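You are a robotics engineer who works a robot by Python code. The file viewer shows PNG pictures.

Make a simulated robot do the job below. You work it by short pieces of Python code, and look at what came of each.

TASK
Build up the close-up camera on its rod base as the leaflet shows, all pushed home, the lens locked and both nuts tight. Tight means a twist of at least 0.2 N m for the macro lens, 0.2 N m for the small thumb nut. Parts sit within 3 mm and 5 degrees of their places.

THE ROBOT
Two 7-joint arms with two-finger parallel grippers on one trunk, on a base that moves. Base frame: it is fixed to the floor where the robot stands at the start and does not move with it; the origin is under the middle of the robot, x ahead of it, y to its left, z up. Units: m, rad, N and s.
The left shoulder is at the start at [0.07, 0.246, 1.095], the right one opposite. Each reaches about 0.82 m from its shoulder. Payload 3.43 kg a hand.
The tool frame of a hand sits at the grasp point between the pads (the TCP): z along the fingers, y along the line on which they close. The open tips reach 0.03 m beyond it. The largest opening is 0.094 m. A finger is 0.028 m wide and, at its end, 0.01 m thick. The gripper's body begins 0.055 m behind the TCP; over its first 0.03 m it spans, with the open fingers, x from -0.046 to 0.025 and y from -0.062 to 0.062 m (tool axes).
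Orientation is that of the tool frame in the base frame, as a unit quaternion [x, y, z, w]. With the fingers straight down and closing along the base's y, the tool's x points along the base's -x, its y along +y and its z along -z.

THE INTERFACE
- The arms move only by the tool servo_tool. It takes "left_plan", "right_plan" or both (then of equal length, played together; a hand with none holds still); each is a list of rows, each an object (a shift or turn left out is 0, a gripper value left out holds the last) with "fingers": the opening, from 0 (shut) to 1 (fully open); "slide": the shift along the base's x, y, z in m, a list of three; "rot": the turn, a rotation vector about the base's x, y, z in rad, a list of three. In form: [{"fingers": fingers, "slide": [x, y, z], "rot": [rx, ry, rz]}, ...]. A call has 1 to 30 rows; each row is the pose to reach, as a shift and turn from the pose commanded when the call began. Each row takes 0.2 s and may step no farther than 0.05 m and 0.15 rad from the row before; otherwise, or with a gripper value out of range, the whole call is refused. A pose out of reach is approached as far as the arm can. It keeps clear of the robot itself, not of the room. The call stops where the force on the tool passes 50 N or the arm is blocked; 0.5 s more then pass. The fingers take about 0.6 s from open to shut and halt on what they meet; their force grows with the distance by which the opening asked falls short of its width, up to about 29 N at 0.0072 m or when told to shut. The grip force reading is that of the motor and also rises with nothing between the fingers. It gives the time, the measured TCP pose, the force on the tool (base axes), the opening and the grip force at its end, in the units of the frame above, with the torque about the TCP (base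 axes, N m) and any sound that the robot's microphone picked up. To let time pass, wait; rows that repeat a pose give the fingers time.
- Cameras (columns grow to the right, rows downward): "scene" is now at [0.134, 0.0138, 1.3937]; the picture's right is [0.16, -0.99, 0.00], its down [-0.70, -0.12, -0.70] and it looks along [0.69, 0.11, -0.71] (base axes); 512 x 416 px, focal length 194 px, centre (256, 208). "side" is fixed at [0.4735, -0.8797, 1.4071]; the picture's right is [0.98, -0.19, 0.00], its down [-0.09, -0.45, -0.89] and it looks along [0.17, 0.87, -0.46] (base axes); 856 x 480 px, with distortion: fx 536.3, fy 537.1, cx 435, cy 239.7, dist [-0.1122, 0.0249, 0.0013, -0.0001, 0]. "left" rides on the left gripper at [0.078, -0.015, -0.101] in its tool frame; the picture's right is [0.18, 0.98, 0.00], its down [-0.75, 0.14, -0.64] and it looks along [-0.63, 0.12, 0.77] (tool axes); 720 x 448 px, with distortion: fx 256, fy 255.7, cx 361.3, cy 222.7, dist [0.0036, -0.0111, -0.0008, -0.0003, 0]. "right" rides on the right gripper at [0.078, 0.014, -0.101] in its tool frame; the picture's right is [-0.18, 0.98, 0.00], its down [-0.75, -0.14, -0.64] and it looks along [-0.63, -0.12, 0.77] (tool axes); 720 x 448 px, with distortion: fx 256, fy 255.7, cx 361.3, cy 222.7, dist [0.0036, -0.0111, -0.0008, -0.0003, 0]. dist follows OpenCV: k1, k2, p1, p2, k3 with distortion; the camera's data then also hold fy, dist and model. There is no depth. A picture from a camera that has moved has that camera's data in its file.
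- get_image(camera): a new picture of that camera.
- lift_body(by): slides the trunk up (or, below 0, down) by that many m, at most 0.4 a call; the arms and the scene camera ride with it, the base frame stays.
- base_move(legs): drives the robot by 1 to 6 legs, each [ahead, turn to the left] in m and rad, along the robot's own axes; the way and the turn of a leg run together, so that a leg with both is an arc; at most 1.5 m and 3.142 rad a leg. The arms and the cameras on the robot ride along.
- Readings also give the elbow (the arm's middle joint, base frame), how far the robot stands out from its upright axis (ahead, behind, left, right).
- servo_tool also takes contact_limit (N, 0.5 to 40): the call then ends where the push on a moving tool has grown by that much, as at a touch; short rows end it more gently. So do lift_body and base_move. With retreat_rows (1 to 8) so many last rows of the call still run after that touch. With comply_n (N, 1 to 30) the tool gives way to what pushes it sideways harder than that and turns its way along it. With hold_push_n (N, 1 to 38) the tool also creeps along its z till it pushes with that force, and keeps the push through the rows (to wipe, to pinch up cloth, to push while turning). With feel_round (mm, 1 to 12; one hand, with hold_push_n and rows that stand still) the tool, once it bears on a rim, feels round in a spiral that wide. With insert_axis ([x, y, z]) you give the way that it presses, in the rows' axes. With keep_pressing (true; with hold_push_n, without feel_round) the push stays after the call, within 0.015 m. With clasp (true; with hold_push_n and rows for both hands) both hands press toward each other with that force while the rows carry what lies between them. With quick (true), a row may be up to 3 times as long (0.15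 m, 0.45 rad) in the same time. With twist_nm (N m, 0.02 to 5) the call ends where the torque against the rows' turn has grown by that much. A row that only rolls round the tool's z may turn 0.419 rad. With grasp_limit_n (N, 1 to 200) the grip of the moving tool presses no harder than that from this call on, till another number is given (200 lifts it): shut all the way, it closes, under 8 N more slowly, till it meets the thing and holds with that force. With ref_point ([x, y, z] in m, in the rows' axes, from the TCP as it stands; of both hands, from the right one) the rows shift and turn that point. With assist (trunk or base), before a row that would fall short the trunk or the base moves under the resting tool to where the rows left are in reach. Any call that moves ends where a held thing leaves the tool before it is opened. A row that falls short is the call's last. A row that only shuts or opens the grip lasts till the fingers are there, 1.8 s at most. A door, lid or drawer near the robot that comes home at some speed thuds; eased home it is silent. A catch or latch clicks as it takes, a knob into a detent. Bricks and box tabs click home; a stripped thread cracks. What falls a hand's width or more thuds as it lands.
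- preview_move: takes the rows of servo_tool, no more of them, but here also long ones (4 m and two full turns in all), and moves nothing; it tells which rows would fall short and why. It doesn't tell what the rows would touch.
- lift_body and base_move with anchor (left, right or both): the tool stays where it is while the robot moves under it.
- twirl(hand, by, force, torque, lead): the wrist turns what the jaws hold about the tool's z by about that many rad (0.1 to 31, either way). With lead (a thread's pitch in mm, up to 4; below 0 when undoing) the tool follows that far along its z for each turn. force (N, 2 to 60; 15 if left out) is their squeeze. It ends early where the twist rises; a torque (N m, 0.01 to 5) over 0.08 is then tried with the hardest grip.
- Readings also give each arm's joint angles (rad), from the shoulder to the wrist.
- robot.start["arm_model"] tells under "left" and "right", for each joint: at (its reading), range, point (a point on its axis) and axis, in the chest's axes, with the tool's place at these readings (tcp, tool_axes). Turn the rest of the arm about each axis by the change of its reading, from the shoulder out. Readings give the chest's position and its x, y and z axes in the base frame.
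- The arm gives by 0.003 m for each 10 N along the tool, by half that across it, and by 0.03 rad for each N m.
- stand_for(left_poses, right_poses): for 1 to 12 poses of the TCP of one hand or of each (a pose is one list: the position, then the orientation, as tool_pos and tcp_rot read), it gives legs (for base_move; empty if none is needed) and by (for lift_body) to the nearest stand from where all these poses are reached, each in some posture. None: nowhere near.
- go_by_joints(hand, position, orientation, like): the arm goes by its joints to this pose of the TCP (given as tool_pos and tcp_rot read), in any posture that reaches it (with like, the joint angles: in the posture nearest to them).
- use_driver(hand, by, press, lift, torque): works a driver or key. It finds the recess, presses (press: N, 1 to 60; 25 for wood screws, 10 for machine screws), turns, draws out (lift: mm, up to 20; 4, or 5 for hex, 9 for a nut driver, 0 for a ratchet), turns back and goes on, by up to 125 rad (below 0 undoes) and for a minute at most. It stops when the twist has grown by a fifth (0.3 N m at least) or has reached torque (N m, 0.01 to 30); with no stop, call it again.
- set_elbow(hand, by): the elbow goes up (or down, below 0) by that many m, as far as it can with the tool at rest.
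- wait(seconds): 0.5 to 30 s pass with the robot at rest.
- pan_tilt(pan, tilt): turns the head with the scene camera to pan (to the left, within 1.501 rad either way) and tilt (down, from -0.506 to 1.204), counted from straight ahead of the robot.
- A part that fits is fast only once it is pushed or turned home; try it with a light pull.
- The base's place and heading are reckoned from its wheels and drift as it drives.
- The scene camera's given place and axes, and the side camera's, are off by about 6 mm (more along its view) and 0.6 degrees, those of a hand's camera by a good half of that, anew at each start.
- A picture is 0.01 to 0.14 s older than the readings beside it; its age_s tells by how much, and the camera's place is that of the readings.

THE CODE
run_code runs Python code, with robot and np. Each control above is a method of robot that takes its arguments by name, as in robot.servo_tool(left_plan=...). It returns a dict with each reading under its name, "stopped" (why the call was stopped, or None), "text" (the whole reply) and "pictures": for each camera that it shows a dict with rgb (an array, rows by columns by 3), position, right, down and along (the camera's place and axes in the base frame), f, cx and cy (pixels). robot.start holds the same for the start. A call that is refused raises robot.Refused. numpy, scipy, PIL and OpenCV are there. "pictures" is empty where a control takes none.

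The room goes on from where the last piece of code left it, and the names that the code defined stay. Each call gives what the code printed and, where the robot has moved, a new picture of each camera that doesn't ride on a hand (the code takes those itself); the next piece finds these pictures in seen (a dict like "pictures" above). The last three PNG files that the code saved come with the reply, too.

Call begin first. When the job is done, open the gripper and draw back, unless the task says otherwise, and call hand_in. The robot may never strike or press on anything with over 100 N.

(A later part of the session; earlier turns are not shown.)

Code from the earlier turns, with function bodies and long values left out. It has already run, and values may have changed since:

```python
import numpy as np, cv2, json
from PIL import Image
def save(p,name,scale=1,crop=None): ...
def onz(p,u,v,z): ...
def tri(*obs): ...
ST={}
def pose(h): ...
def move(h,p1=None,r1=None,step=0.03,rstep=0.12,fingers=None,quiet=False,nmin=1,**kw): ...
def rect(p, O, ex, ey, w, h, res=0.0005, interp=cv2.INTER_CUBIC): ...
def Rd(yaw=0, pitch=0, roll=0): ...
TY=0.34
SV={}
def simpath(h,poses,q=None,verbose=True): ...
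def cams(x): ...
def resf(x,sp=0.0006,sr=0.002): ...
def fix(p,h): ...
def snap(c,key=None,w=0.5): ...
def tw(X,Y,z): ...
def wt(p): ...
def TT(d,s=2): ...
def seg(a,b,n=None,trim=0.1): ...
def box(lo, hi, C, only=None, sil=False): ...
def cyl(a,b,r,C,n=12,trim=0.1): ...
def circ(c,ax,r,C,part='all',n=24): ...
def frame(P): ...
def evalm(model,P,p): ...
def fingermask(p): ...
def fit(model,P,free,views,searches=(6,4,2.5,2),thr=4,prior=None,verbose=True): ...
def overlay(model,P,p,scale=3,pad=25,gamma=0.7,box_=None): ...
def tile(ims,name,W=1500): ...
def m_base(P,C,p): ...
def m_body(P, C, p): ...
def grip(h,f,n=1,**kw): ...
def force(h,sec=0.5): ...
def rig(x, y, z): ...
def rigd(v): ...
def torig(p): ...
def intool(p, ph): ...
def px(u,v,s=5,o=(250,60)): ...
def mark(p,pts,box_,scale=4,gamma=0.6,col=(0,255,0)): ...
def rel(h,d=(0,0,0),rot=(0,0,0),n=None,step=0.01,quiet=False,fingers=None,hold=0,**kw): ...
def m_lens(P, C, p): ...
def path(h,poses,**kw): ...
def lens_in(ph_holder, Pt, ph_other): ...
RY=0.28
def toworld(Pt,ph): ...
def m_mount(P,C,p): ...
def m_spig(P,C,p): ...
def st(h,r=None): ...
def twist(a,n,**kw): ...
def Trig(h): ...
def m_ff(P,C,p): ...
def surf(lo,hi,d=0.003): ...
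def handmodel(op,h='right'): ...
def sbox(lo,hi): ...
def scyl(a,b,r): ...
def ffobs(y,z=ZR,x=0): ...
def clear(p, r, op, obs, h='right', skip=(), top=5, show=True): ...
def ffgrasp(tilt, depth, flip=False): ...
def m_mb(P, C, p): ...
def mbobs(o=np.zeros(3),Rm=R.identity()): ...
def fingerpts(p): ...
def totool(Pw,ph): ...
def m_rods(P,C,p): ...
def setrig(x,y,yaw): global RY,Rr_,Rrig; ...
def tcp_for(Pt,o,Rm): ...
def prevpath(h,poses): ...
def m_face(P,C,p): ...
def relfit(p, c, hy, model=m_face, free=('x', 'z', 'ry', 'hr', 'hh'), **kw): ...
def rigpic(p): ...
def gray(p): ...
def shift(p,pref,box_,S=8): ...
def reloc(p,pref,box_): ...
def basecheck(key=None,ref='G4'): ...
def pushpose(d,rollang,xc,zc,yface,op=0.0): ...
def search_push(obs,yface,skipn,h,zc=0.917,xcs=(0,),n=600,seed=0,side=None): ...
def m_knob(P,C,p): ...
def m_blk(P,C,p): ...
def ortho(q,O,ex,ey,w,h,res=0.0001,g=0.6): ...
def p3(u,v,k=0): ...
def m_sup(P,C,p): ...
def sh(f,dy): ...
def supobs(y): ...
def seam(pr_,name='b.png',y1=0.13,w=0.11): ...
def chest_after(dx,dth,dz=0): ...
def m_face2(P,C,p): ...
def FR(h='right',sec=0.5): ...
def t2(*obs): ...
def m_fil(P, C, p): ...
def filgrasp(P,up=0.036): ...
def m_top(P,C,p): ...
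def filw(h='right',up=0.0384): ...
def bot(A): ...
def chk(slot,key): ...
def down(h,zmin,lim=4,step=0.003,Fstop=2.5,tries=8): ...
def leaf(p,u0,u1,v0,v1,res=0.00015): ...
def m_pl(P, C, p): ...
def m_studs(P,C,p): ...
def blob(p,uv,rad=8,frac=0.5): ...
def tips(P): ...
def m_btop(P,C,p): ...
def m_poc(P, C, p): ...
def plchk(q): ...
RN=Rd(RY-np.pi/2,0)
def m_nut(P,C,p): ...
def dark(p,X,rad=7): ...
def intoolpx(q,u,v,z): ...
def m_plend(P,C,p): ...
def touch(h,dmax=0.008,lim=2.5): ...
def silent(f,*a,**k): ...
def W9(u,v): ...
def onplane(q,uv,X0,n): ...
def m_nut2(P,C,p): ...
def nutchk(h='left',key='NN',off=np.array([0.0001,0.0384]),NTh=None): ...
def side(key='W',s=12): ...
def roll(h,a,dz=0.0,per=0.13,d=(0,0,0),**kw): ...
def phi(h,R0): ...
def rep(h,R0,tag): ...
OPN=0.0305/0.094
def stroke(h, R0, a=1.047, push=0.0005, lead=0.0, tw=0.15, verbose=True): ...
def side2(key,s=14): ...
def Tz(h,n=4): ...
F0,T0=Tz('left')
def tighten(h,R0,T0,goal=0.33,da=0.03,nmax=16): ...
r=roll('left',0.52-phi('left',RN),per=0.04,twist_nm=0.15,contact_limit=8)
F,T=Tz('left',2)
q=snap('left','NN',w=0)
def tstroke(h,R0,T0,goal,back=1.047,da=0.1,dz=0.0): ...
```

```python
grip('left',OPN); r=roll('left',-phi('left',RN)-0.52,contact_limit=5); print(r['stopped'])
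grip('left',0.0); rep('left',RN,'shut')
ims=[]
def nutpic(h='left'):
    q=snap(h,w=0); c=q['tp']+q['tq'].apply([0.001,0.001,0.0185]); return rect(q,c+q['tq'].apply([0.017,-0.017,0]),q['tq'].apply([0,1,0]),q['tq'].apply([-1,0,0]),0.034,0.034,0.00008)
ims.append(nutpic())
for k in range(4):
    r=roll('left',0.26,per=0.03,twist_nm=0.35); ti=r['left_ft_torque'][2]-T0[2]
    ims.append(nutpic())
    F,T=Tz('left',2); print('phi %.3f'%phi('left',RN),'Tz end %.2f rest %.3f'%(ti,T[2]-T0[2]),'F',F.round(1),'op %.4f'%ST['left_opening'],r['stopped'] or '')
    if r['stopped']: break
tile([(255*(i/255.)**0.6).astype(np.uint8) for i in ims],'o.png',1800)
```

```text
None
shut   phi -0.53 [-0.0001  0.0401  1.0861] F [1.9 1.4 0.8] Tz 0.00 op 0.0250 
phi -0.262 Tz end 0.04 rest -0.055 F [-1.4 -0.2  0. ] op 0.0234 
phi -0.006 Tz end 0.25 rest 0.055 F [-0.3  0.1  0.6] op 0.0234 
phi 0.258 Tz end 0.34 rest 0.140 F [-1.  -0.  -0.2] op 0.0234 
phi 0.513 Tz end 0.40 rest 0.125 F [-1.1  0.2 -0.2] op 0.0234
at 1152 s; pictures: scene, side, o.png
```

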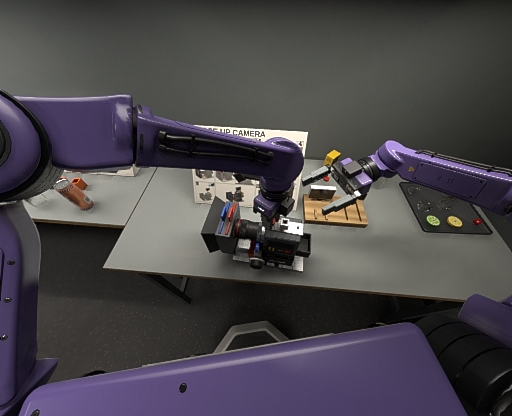

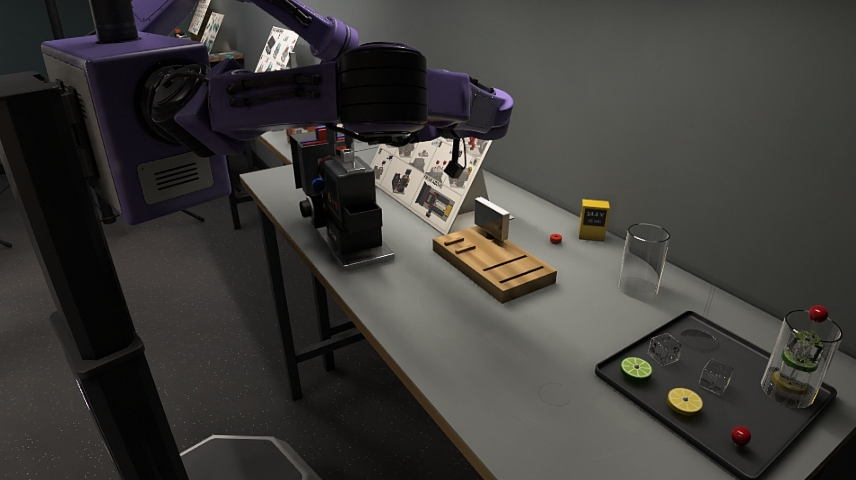

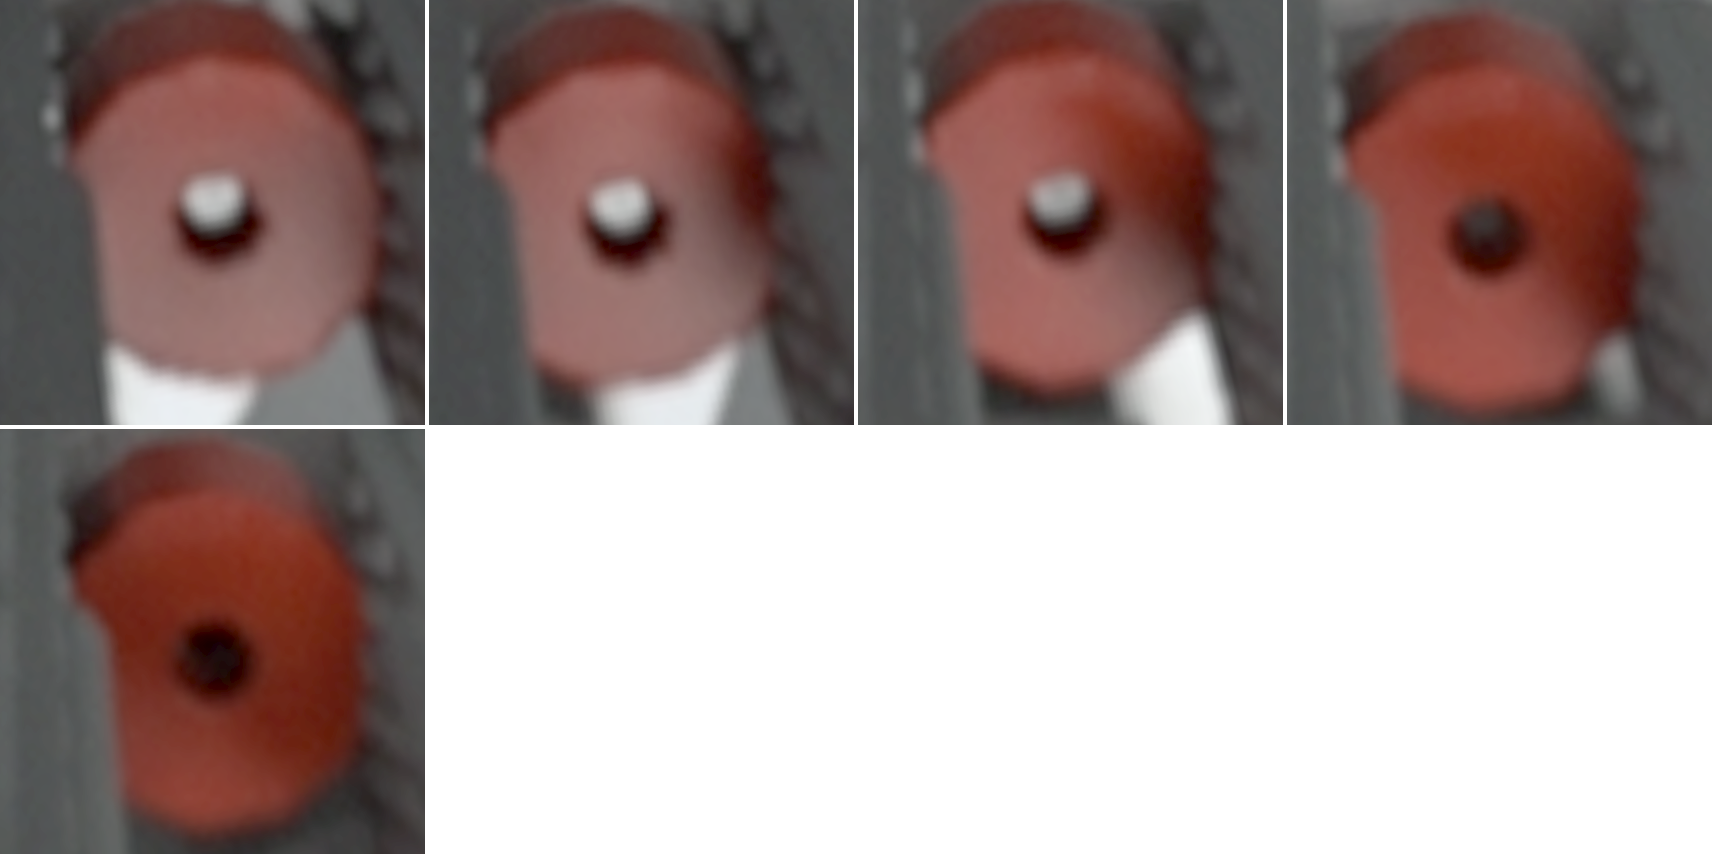

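```python
print([k for k in r.keys()]); print(r['text'][-300:])
grip('left',OPN); r=roll('left',-0.51,contact_limit=5); print(r['stopped'])
rel('left',[0,0,0.06],step=0.005,quiet=True,contact_limit=5); st('left')
q=snap('left','NN'); 
tile([side('Wn3'),mark(q,[],(290,60,440,200),scale=6)],'o.png',1950)
```

```text
['stopped', 'text', 'time_s', 'left_tool_pos', 'left_tcp_rot', 'left_wrist_force', 'left_ft_torque', 'left_opening', 'left_grasp_force', 'left_joint angles', 'left_elbow', 'right_tool_pos', 'right_tcp_rot', 'right_wrist_force', 'right_ft_torque', 'right_opening', 'right_grasp_force', 'right_joint angles', 'right_elbow', "left joints allow a turn about the tool's z of", 'trunk travel left (down, up)', 'robot x, y, heading', 'stands out', 'chest position', 'chest axes', 'head pan, tilt', 'pictures']
16, -1.222]
trunk travel left (down, up): [-0.813, 0.027]
robot x, y, heading: [0.1038, 0.0389, 0.587]
stands out: [0.523, 0.272, 0.309, 0.588]
chest position: [0.1021, 0.0391, 1.2342]
chest axes: [[0.834, 0.5518, -0.0001], [-0.5518, 0.834, 0.0001], [0.0002, 0.0, 1.0]]
head pan, tilt: [-0.15, 0.948]
None
 left rig [-0.0012  0.0405  1.1465] z [ 0.002  0.004 -1.   ] x [0.007 1.    0.004] F [-0.2 -0.  -0.1] T [ 0.02  0.03 -0.02] op 0.0305
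at 1158 s; pictures: scene, side, o.png
```

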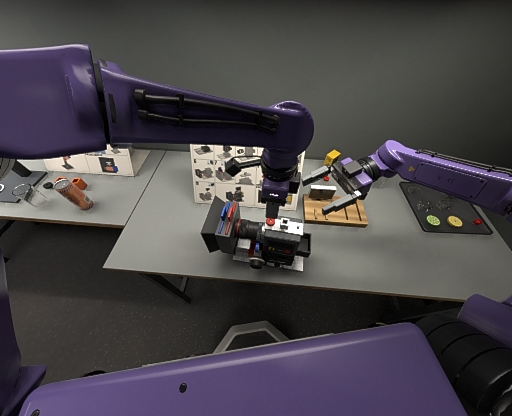

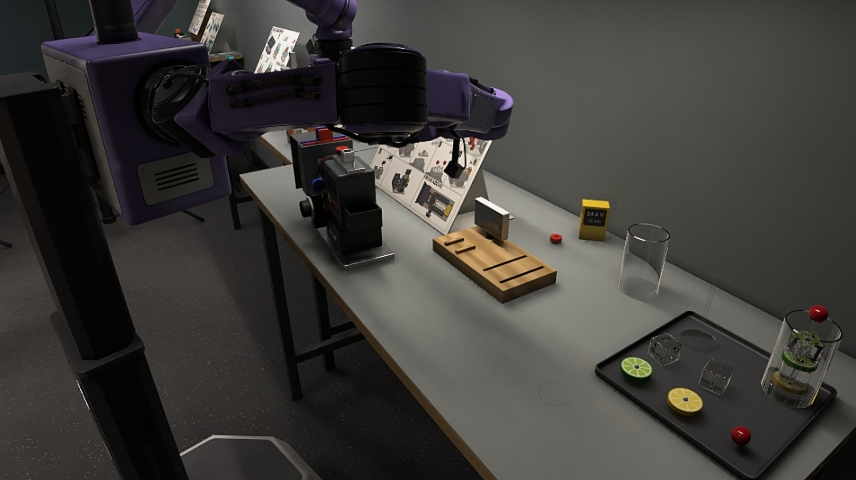

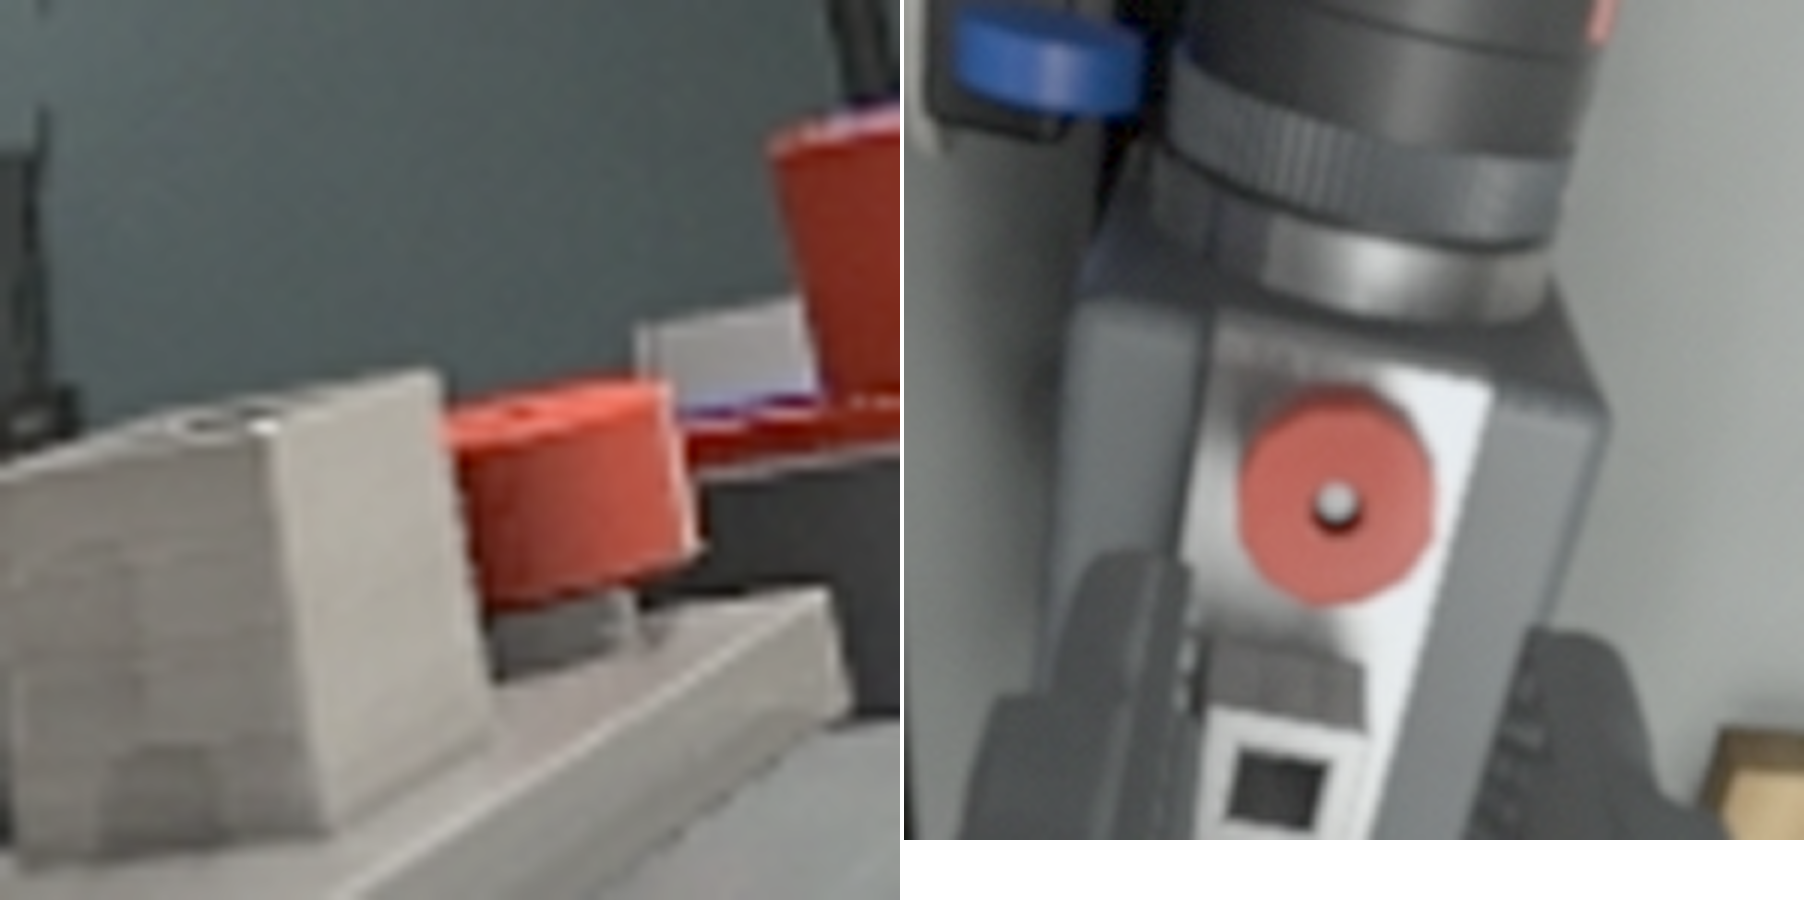

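```python
path('left',[(rig(0,0.06,1.165),RN),(rig(-0.01,0.33,1.17),RN)])
N2,e=tri((seen['scene'],326,179),(seen['side'],556,237)); print(N2,wt(N2),e)
BT,e=tri((seen['scene'],335,154),(seen['side'],596,203)); print(BT,wt(BT),e)
for yaw in(TY+np.pi/2,TY+2.3,TY+np.pi):
    Rn=Rd(yaw,0); print('yaw',round(yaw,2))
    prevpath('right',[(tw(0.68,-0.25,1.13),Rn),([N2[0],N2[1],1.05],Rn),([N2[0],N2[1],0.893],Rn)])
```

```text
t=1161.4 stop=None
  left p=[0.3964, 0.4587, 1.1717] q=[0.602, 0.798, -0.001, 0.0] F=[0.2, 0.4, -0.1] T=[0.0, -0.01, 0.01] op=0.0305 g=0.0 j=[2.587, 0.583, 0.686, 1.813, -0.358, -1.534, -0.691]
  >> left joints allow a turn about the tool's z of: [3.316, -4.014]
   elbow [0.0711, 0.487, 1.4354] rig [-0.0108  0.3316  1.1717]
[0.921  0.0729 0.8762] [ 0.8925 -0.2384  0.8762] [5.4, 5.4]
[1.0076 0.0747 0.9506] [ 0.9749 -0.2656  0.9506] [2.4, 2.4]
yaw 1.91
right hand would fall short: row 2, 3 (row 2: the arm is stretched; short by 0.033 m and 0.0 rad; no clear posture reaches the last pose from here; it does with the base 0.1 m ahead and 0.0 to the left; with assist the robot looks for a place from which the rows are in reach)
yaw 2.64
right hand would fall short: row 2, 3 (row 2: the arm is stretched; short by 0.033 m and 0.0 rad; no clear posture reaches the last pose from here; it does with the base 0.1 m ahead and 0.0 to the left; with assist the robot looks for a place from which the rows are in reach)
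yaw 3.48
right hand would fall short: row 2, 3 (row 2: the arm is stretched; short by 0.031 m and 0.0 rad; no clear posture reaches the last pose from here; it does with the base 0.1 m ahead and 0.0 to the left; with assist the robot looks for a place from which the rows are in reach)
at 1161 s; pictures: scene, side
```

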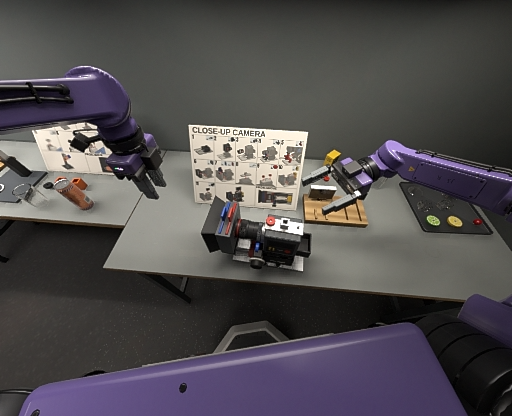

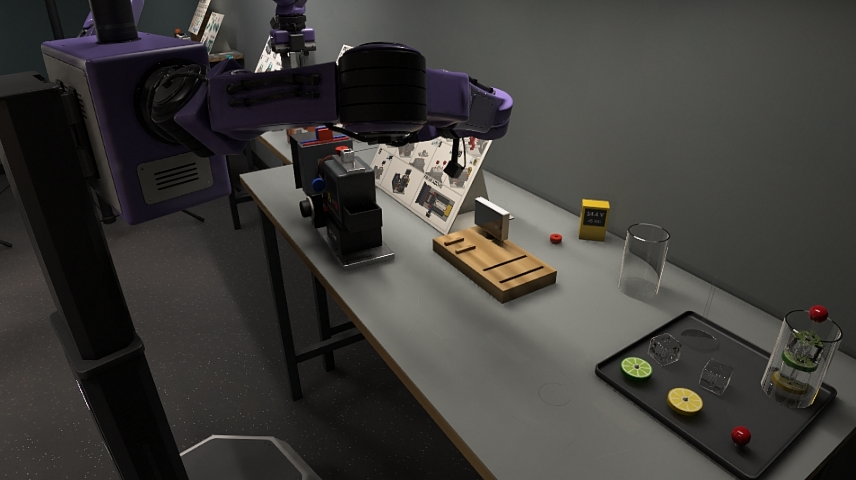

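```python
STD={'stopped','text','time_s','pictures','trunk travel left (down, up)','robot x, y, heading','stands out','chest position','chest axes','head pan, tilt'}
def upd(r):
    for k,v in r.items():
        if k not in('pictures','text'): ST[k]=v
        if k not in STD and not k.startswith(('left','right','stopped')): print('   NOTE',k,':',v)
    return r
RB=Rd(RY+np.pi/2,0)
p0,r0=pose('right')
simpath('right',[(p0+rigd([0,-0.08,0.03]),r0),(tw(0.68,-0.28,1.13),RB)])
path('right',[(p0+rigd([0,-0.08,0.03]),r0),(tw(0.68,-0.28,1.13),RB)])
q=SV['W1']
for nm,a,b in [('front-bottom-right?',(1080/1.5,32/1.5),(231,197))]:
    print(nm,tri((q,*a),(seen['side'],*b)))
cp=np.array(ST['chest position']); CA=np.array(ST['chest axes'])
def inchest(X): return CA@(X-cp)
for d in(0.15,0.17):
    print(d,[inchest(onplane(q,(u/1.5,v/1.5),cp+CA[0]*d,CA[0])).round(3) for u,v in[(722,115),(1075,33),(985,415),(722,380)]],[inchest(onplane(seen['side'],uv,cp+CA[0]*d,CA[0])).round(3) for uv in[(231,197),(205,40)]])
```

```text
[0.611 0.008 1.158] q [ 2.18  1.51  0.88  1.75  0.32 -1.85 -1.05] m 0.71 e 0.000 leaf 0.139 zmin 1.079 elb [ 0.49 -0.34  1.24]
[ 0.734 -0.037  1.13 ] q [ 2.2   1.28  1.07  1.71 -0.71 -2.03 -0.19] m 0.75 e 0.000 leaf 0.090 zmin 1.100 elb [ 0.52 -0.3   1.29]
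t=1165.7 stop=None
  right p=[0.7342, -0.0383, 1.1285] q=[0.8, -0.6, 0.0, 0.0] F=[-0.1, -0.5, 0.3] T=[0.0, 0.02, -0.01] op=0.0941 g=0.0 j=[2.58, 1.157, 0.585, 1.712, -0.658, -1.82, -0.34]
  >> right joints allow a turn about the tool's z of: [4.712, -2.793]
   elbow [0.5134, -0.2935, 1.3329] rig [ 0.1776 -0.239   1.1285]
front-bottom-right? (array([ 0.298 , -0.0339,  1.0694]), [0.4, 0.4])
0.15 [array([ 0.15 ,  0.119, -0.165]), array([ 0.15 , -0.183, -0.163]), array([ 0.15 , -0.181,  0.054]), array([0.15 , 0.124, 0.193])] [array([ 0.15 , -0.101, -0.193]), array([ 0.15 , -0.103,  0.075])]
0.17 [array([ 0.17 ,  0.086, -0.164]), array([ 0.17 , -0.195, -0.162]), array([ 0.17 , -0.193,  0.04 ]), array([0.17 , 0.091, 0.169])] [array([ 0.17 , -0.051, -0.214]), array([ 0.17 , -0.053,  0.07 ])]
at 1166 s; pictures: scene, side
```

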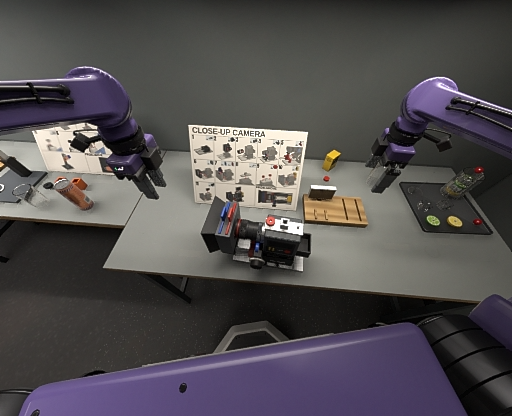

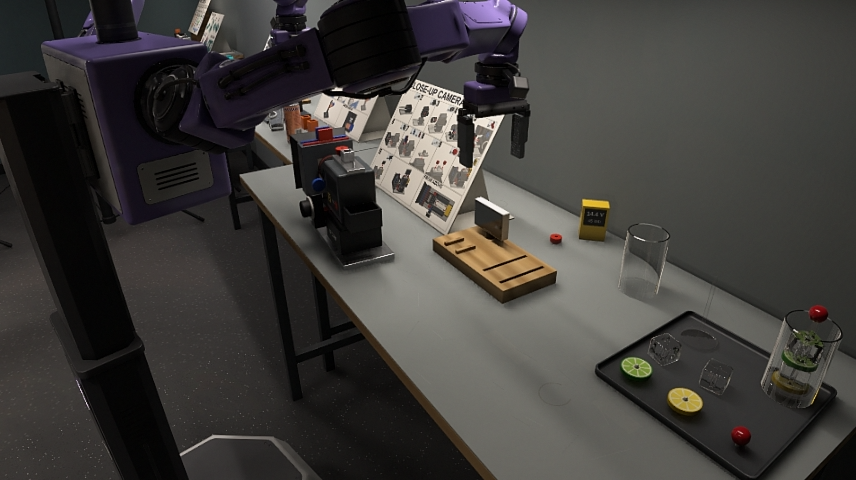

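```python
r=upd(robot.base_move(legs=[[0.08,0.0]])); print(r['stopped'],ST['robot x, y, heading']); st('right'); st('left')
print(prevpath('right',[([N2[0],N2[1],1.08],RB),([N2[0],N2[1],0.893],RB)]))
simpath('right',[([N2[0],N2[1],1.08],RB),([N2[0],N2[1],0.893],RB)])
move('right',[N2[0],N2[1],1.08],RB,quiet=True,fingers=0.55); q=snap('right','M1'); st('right'); save(q,'r1.png',2)
```

```text
None [0.1691, 0.0859, 0.581]
 right rig [ 0.2501 -0.2164  1.132 ] z [ 0.003  0.002 -1.   ] x [ 0.001 -1.    -0.002] F [-0.4 -0.6  0.4] T [-0.02 -0.02  0.03] op 0.0941
 left rig [0.0639 0.3549 1.1723] z [-0.002 -0.001 -1.   ] x [ 0.004  1.    -0.001] F [-0.5 -0.7 -0.2] T [-0.01  0.    0.  ] op 0.0305
every row is in reach
every row is in reach
[0.921 0.073 1.08 ] q [ 1.97  0.71  0.85  0.93 -0.54 -1.7  -0.69] m 0.54 e 0.000 leaf -0.120 zmin 1.050 elb [ 0.64 -0.11  1.31]
Traceback (most recent call last):
  File "code181", line 3, in <module>
    simpath('right',[([N2[0],N2[1],1.08],RB),([N2[0],N2[1],0.893],RB)])
    ~~~~~~~^^^^^^^^^^^^^^^^^^^^^^^^^^^^^^^^^^^^^^^^^^^^^^^^^^^^^^^^^^^^
  File "code14", line 19, in simpath
    pp=p0+(p1-p0)*k/5; rr=R.from_rotvec((r1*r0.inv()).as_rotvec()*k/5)*r0
           ~~^~~
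TypeError: unsupported operand type(s) for -: 'list' and 'list'
at 1168 s; pictures: scene, side
```

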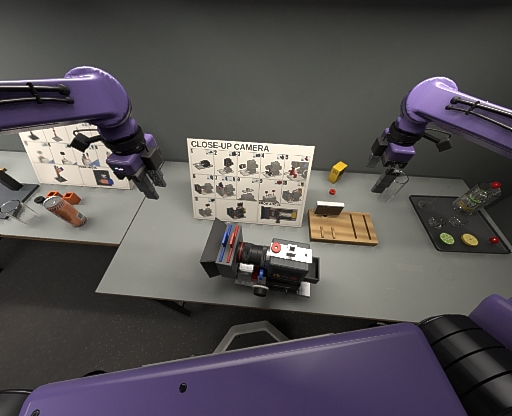

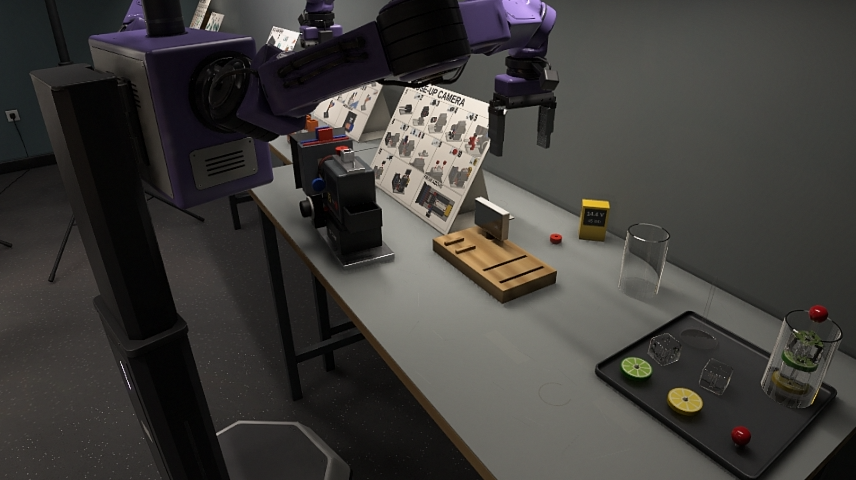

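```python
G,e=tri((seen['scene'],398,180),(seen['side'],649,233)); print('glass rim ~',wt(G),e)
move('right',np.array([N2[0],N2[1],1.09]),RB,quiet=True,fingers=0.55); q=snap('right','M1'); st('right'); save(q,'r1.png',2)
```

```text
glass rim ~ [ 0.8935 -0.4618  0.9788] [10.6, 10.6]
 right rig [ 0.3905 -0.1835  1.0869] z [ 0. -0. -1.] x [ 0. -1.  0.] F [ 0.2 -0.6  0. ] T [ 0.02 -0.02  0.03] op 0.0522
at 1170 s; pictures: scene, side, r1.png
```

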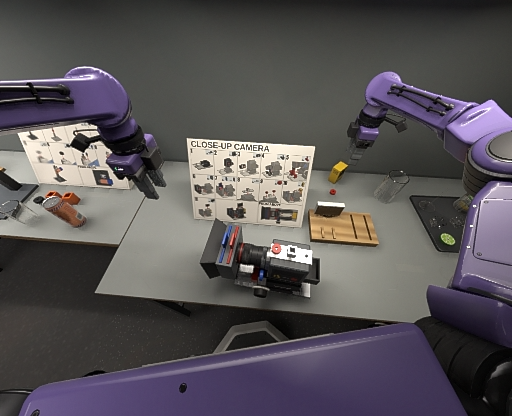

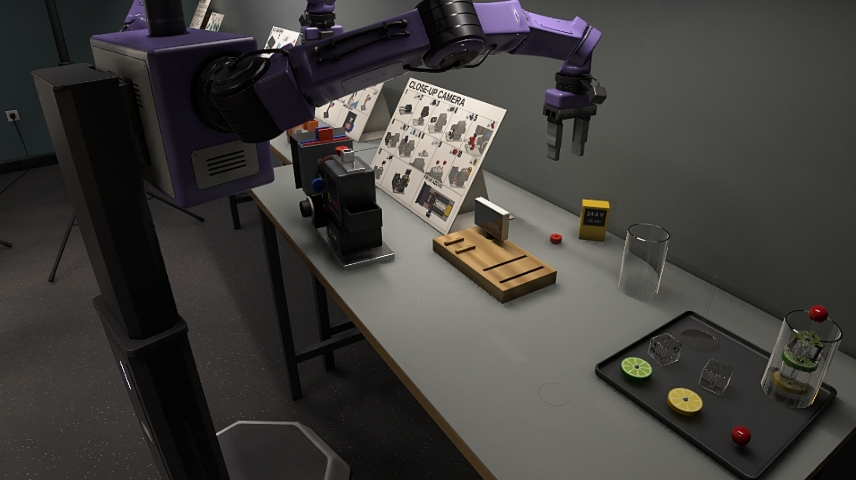

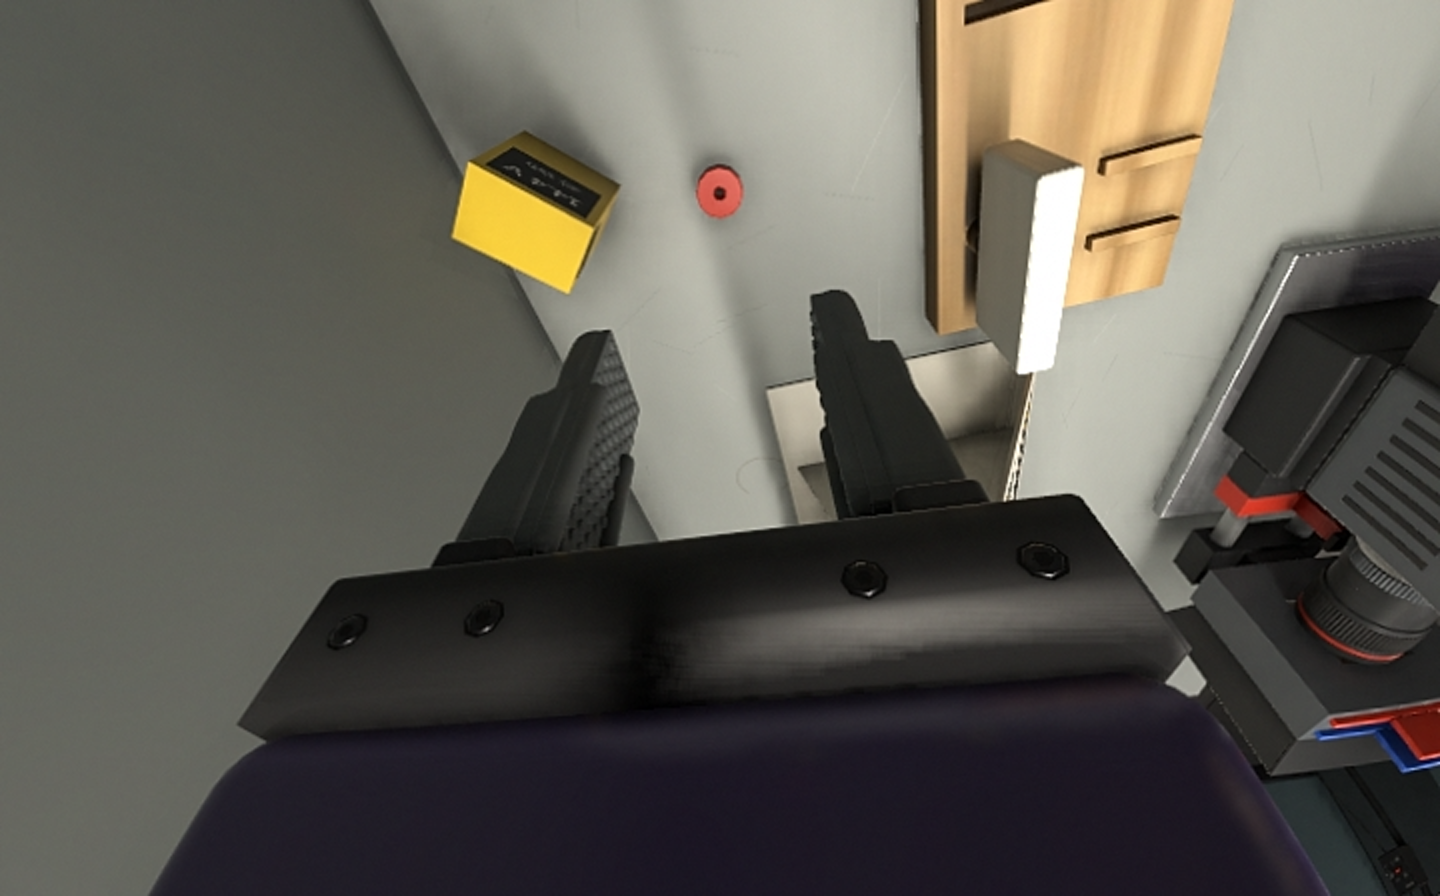

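```python
move('right',tw(0.915,-0.275,1.04),RB,quiet=True); snap('right','M2')
move('right',tw(0.87,-0.26,1.02),RB,quiet=True); snap('right','M3')
move('right',tw(0.90,-0.215,1.03),RB,quiet=True); snap('right','M4')
st('right')
tile([SV[k]['rgb'][:260,150:600] for k in('M1','M2','M3','M4')],'o.png',950)
Image.open('o.png').resize((1816,1056),Image.BICUBIC).save('o.png')
```

```text
right rig [ 0.3923 -0.1603  1.0293] z [ 0.003 -0.    -1.   ] x [-0.007 -1.     0.   ] F [-0.7  1.3 -0.1] T [ 0.   -0.02  0.01] op 0.0522
at 1175 s; pictures: scene, side, o.png
```

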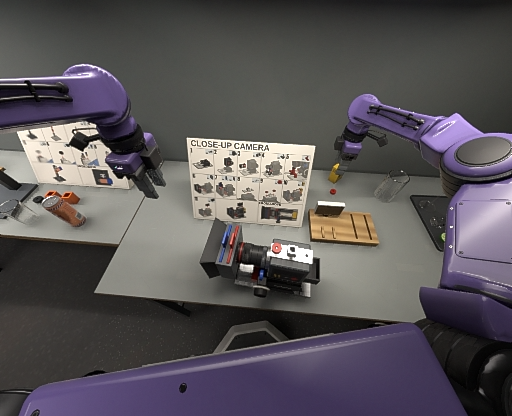

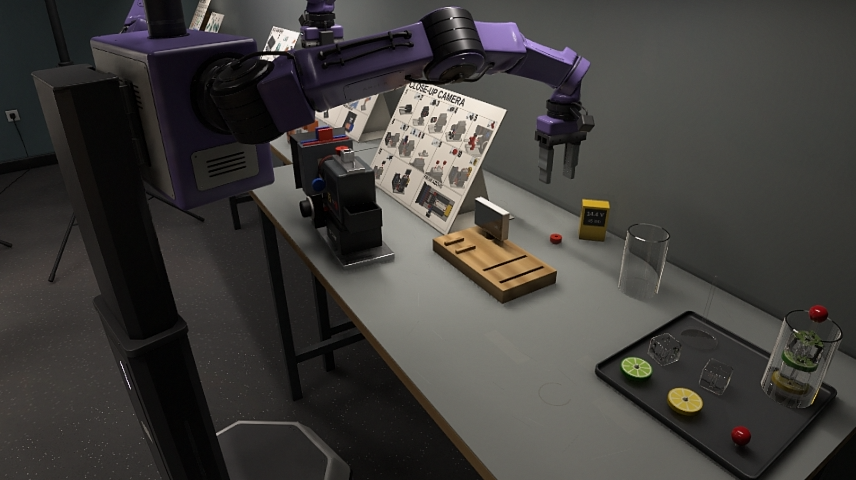

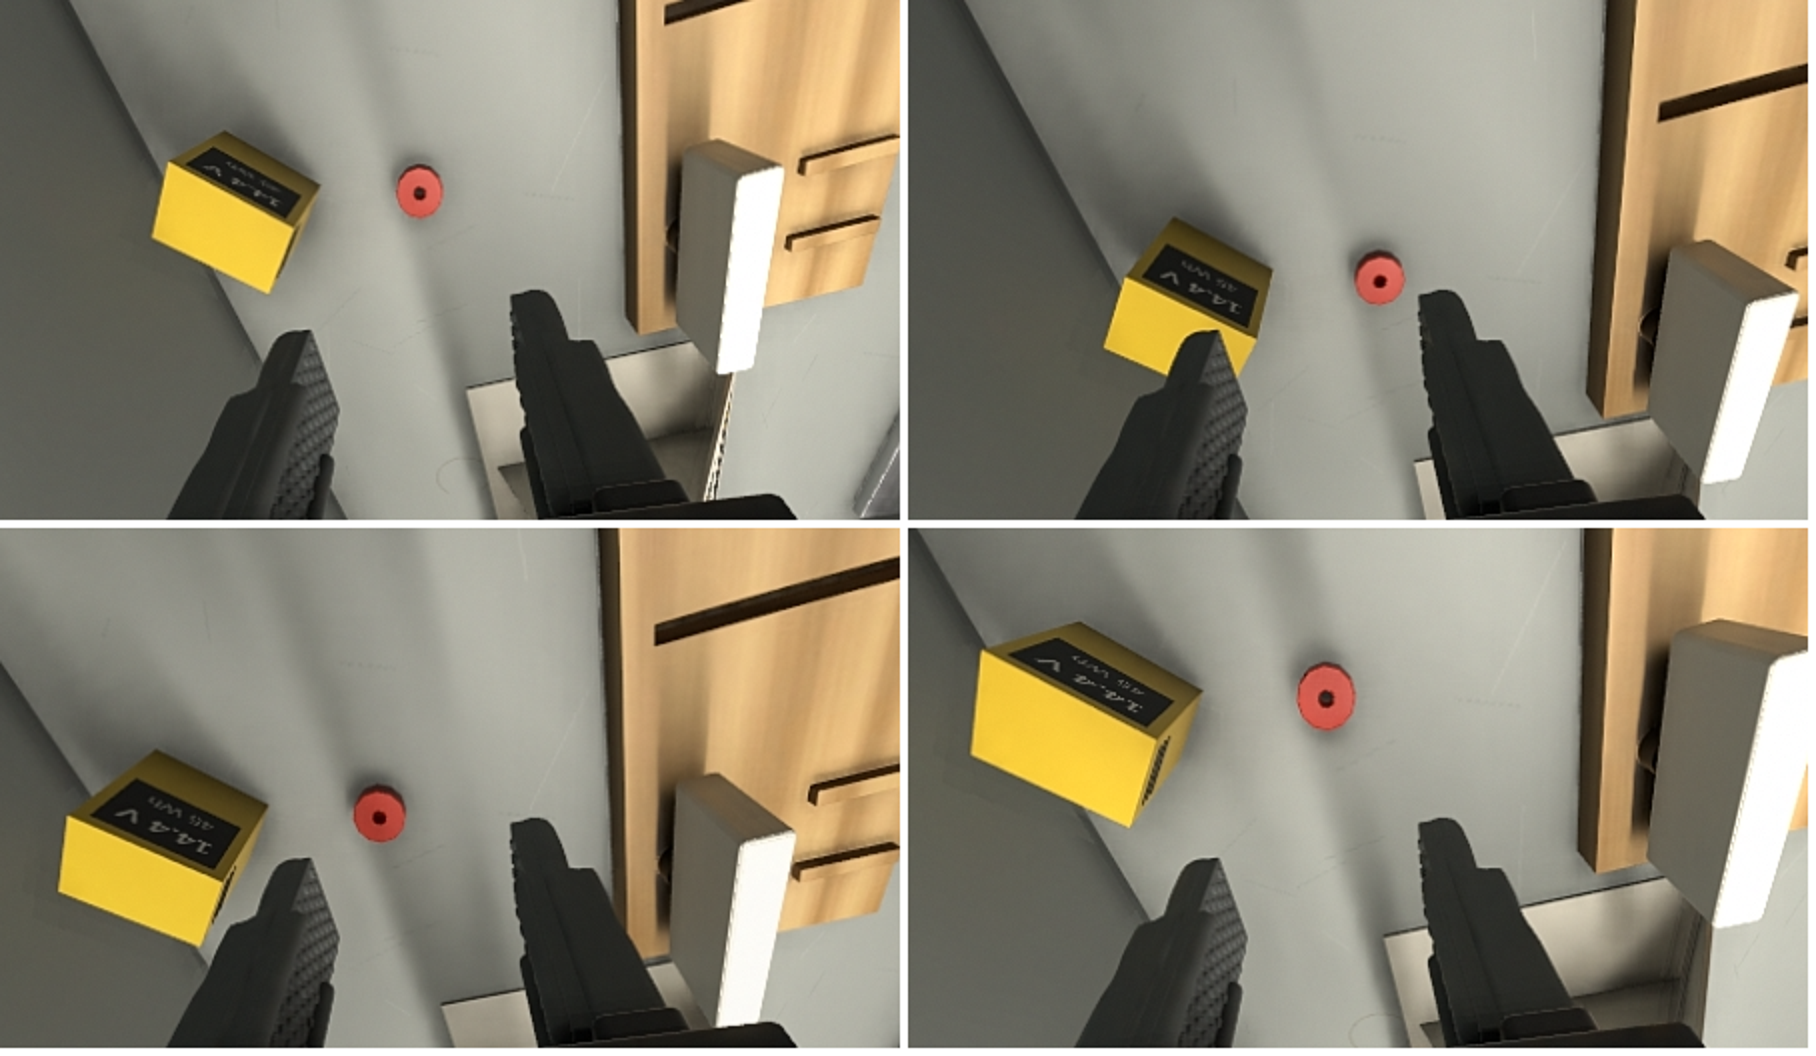

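```python
OFF={'M1':(0,0),'M2':(908,0),'M3':(0,528),'M4':(908,528)}
def uvM(k,u,v): return (150+(u-OFF[k][0])/2-0.25,(v-OFF[k][1])/2-0.25)
def t3(*obs): return tri(*[(SV[k],*uvM(k,u,v)) for k,u,v in obs])
cs=[t3(('M1',167,162),('M2',1125,277),('M3',67,816),('M4',981,650)),t3(('M1',295,228),('M2',1256,339),('M3',223,881),('M4',1157,740)),t3(('M1',269,293),('M3',201,946),('M4',1129,827)),t3(('M1',152,236),('M2',1104,347),('M3',58,891),('M4',971,753))]
for X,e in cs: print(wt(X),e)
Cc=np.array([c[0] for c in cs]); o=Cc.mean(0); dx=(Cc[0]-Cc[1]+Cc[3]-Cc[2])/2; dy=(Cc[0]-Cc[3]+Cc[1]-Cc[2])/2
def m_bat(P,C,p):
    # origin: centre of the top; label on the +y face
    return box([-P['a'],-P['b'],-P['h']],[P['a'],P['b'],0],C,only=None if not P.get('held') else ['x-y','x+y','z-','y+z+','y-z+'])
PBt=dict(x=o[0],y=o[1],z=o[2],yaw=np.arctan2(dy[1],dy[0])-np.pi/2,rx=0,ry=0,a=np.linalg.norm(dx)/2,b=np.linalg.norm(dy)/2,h=o[2]-0.861)
VM=[SV[k] for k in OFF]
PBt=fit(m_bat,PBt,['x','y','z','yaw','a','b','h'],VM,searches=(4,3,2,1.5)); print(wt(frame(PBt)[0]),PBt['yaw']-TY)
ob=[(SV[k],*uvM(k,u,v)) for k,u,v in[('M1',419,193),('M2',1379,281),('M3',379,818),('M4',1326,699)]]
N2,e=tri(*ob); print('nut',wt(N2),e)
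N2=np.mean([onz(a[0],*dark(a[0],N2,rad=5),0.876) for a in ob],0); print(wt(N2))
print('wall foot',[wt(onz(SV[k],*uvM(k,u,v),0.861)).round(3) for k,u,v in[('M1',70,5),('M1',255,355),('M2',965,5),('M3',5,658),('M4',1140,915)]])
tile([overlay(m_bat,PBt,v,scale=4,pad=12) for v in VM],'o.png',1900)
```

```text
[ 0.9953 -0.2899  0.9391] [0.8, 1.3, 0.8, 0.7]
[ 0.9536 -0.2506  0.937 ] [1.3, 1.6, 0.6, 0.7]
[ 0.9758 -0.2257  0.9422] [0.1, 0.6, 0.7]
[ 1.0188 -0.2639  0.9403] [1.0, 1.4, 0.8, 0.5]
n [105, 32, 84, 106] mad 0.24 x=1.0140(0.2) y=0.0848(0.1) z=0.9427(0.3) yaw=-3.5551(2.3) a=0.0278(0.1) b=0.0181(0.1) h=0.0788(0.3)
[ 0.9842 -0.2582  0.9427] -3.8951467837135945
nut [ 0.8973 -0.2353  0.8693] [0.5, 1.2, 0.9, 0.7]
[ 0.8967 -0.2374  0.876 ]
wall foot [array([ 1.041, -0.357,  0.861]), array([ 1.039, -0.157,  0.861]), array([ 1.044, -0.39 ,  0.861]), array([ 1.037, -0.34 ,  0.861]), array([ 1.041, -0.146,  0.861])]
at 1175 s; pictures: o.png
```

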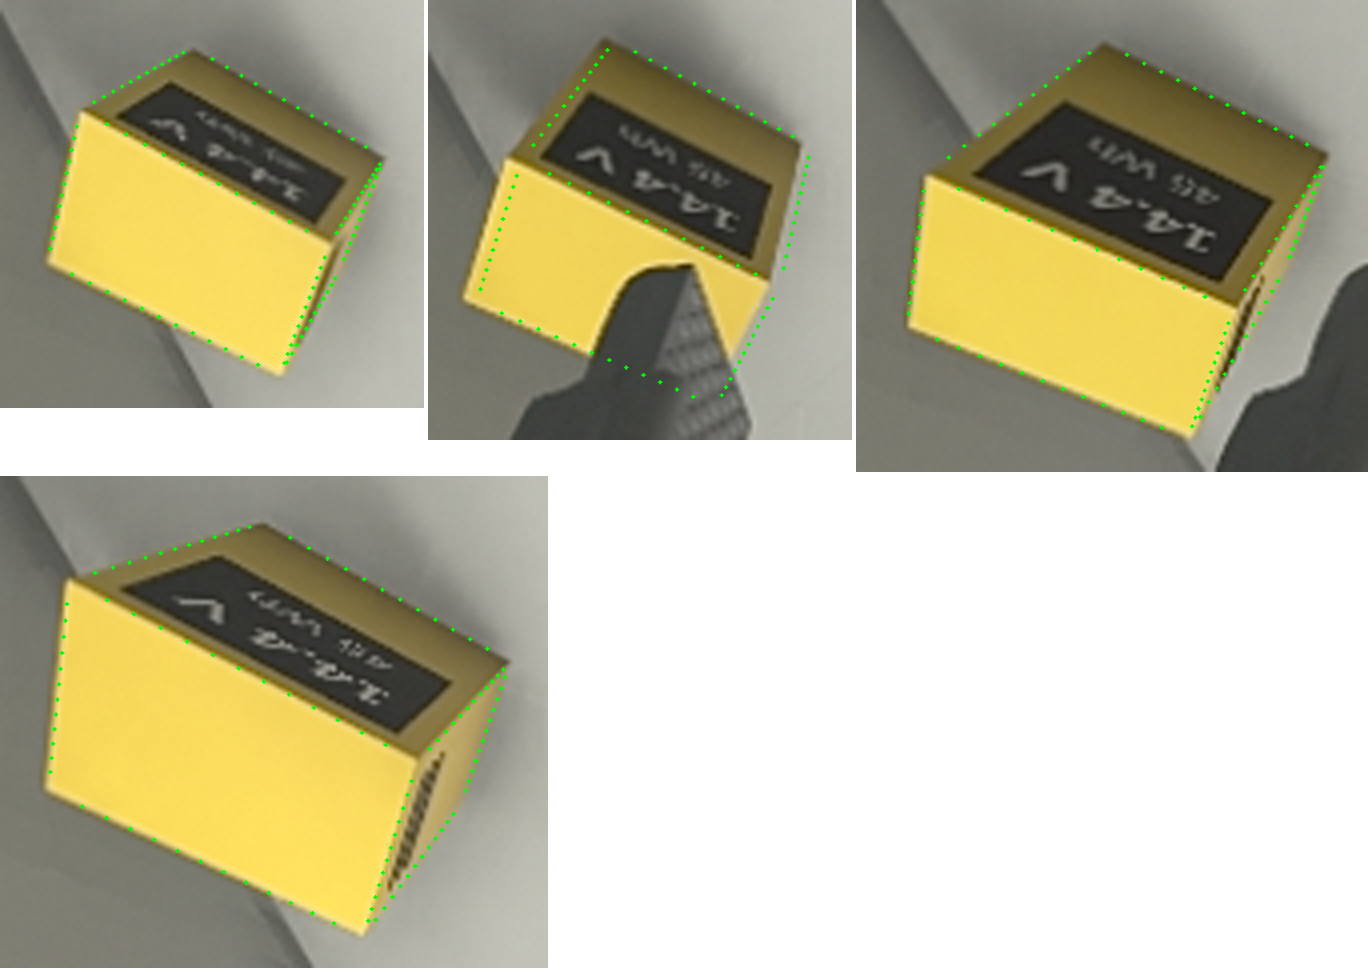

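```python
def wobs(P,lo,hi):
    o,Rr=frame(P); f=sbox(lo,hi); return lambda X:f(Rr.inv().apply(X-o))
TF=dict(x=0,y=0,z=0,yaw=TY)
gl=tw(0.893,-0.465,0)
WO=dict(bat=wobs(PBt,[-.028,-.0185,-.082],[.028,.0185,0]),mon=wobs(TF,[0.748,-0.236,0.89],[0.770,-0.136,0.966]),tray=wobs(TF,[0.655,-0.37,0.86],[0.80,-0.125,0.893]),
  wall=wobs(TF,[1.04,-2,0],[1.2,2,2]),leaf=wobs(TF,[0.70,-0.095,0.86],[0.96,0.33,1.135]),glass=lambda X:np.maximum(np.linalg.norm(X[:,:2]-gl[:2],axis=1)-0.045,X[:,2]-0.99))
for dy in(-0.6,-0.3,0,0.3,0.6,0.9):
    print(dy,end=''); clear(np.array([N2[0],N2[1],0.893]),Rd(RY+np.pi/2+dy,0),0.042,WO,top=4)
```

```text
-0.6   body/bat 5.3, fingerM/bat 17.0, fingerP/tray 58.9, body/mon 62.5
-0.3   body/bat 5.3, fingerM/bat 19.3, fingerP/tray 57.2, body/mon 60.0
0   body/bat 5.3, fingerM/bat 18.3, fingerP/tray 58.9, body/tray 64.3
0.3   body/bat 5.3, fingerM/bat 18.3, body/mon 55.6, fingerP/tray 57.5
0.6   body/bat 10.4, fingerM/bat 26.4, cam/bat 47.9, body/mon 49.9
0.9   body/bat 26.1, fingerM/bat 36.6, cam/bat 36.9, body/mon 53.7
at 1175 s; pictures: none, as the robot has not moved
```

```python
RG=Rd(RY+np.pi/2+0.85,0)
prevpath('right',[(np.array([N2[0],N2[1],1.03]),RG),(np.array([N2[0],N2[1],0.893]),RG)])
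move('right',np.array([N2[0],N2[1],1.03]),RG,quiet=True,fingers=0.42)
move('right',np.array([N2[0],N2[1],0.95]),RG,quiet=True,step=0.01,contact_limit=5); q=snap('right','M5')
X5=onz(q,*dark(q,N2),0.876); print('in tool',q['tq'].inv().apply(X5-q['tp']),wt(X5))
move('right',np.array([X5[0],X5[1],0.912]),RG,quiet=True,step=0.005,contact_limit=4); q=snap('right','M6')
X6=onz(q,*dark(q,X5,rad=9),0.876); dt=q['tq'].inv().apply(X6-q['tp']); print('in tool',dt,wt(X6)); st('right')
save(q,'r1.png',2)
```

```text
every row is in reach
in tool [ 0.0007 -0.0003  0.0739] [ 0.8974 -0.2367  0.876 ]
in tool [0.0019 0.0003 0.0361] [ 0.8979 -0.2361  0.876 ]
 right rig [ 0.3917 -0.1789  0.9121] z [ 0.003 -0.006 -1.   ] x [ 0.752 -0.659  0.007] F [ 0.4 -0.1  0.2] T [-0.    0.02  0.03] op 0.0393
at 1184 s; pictures: scene, side, r1.png
```

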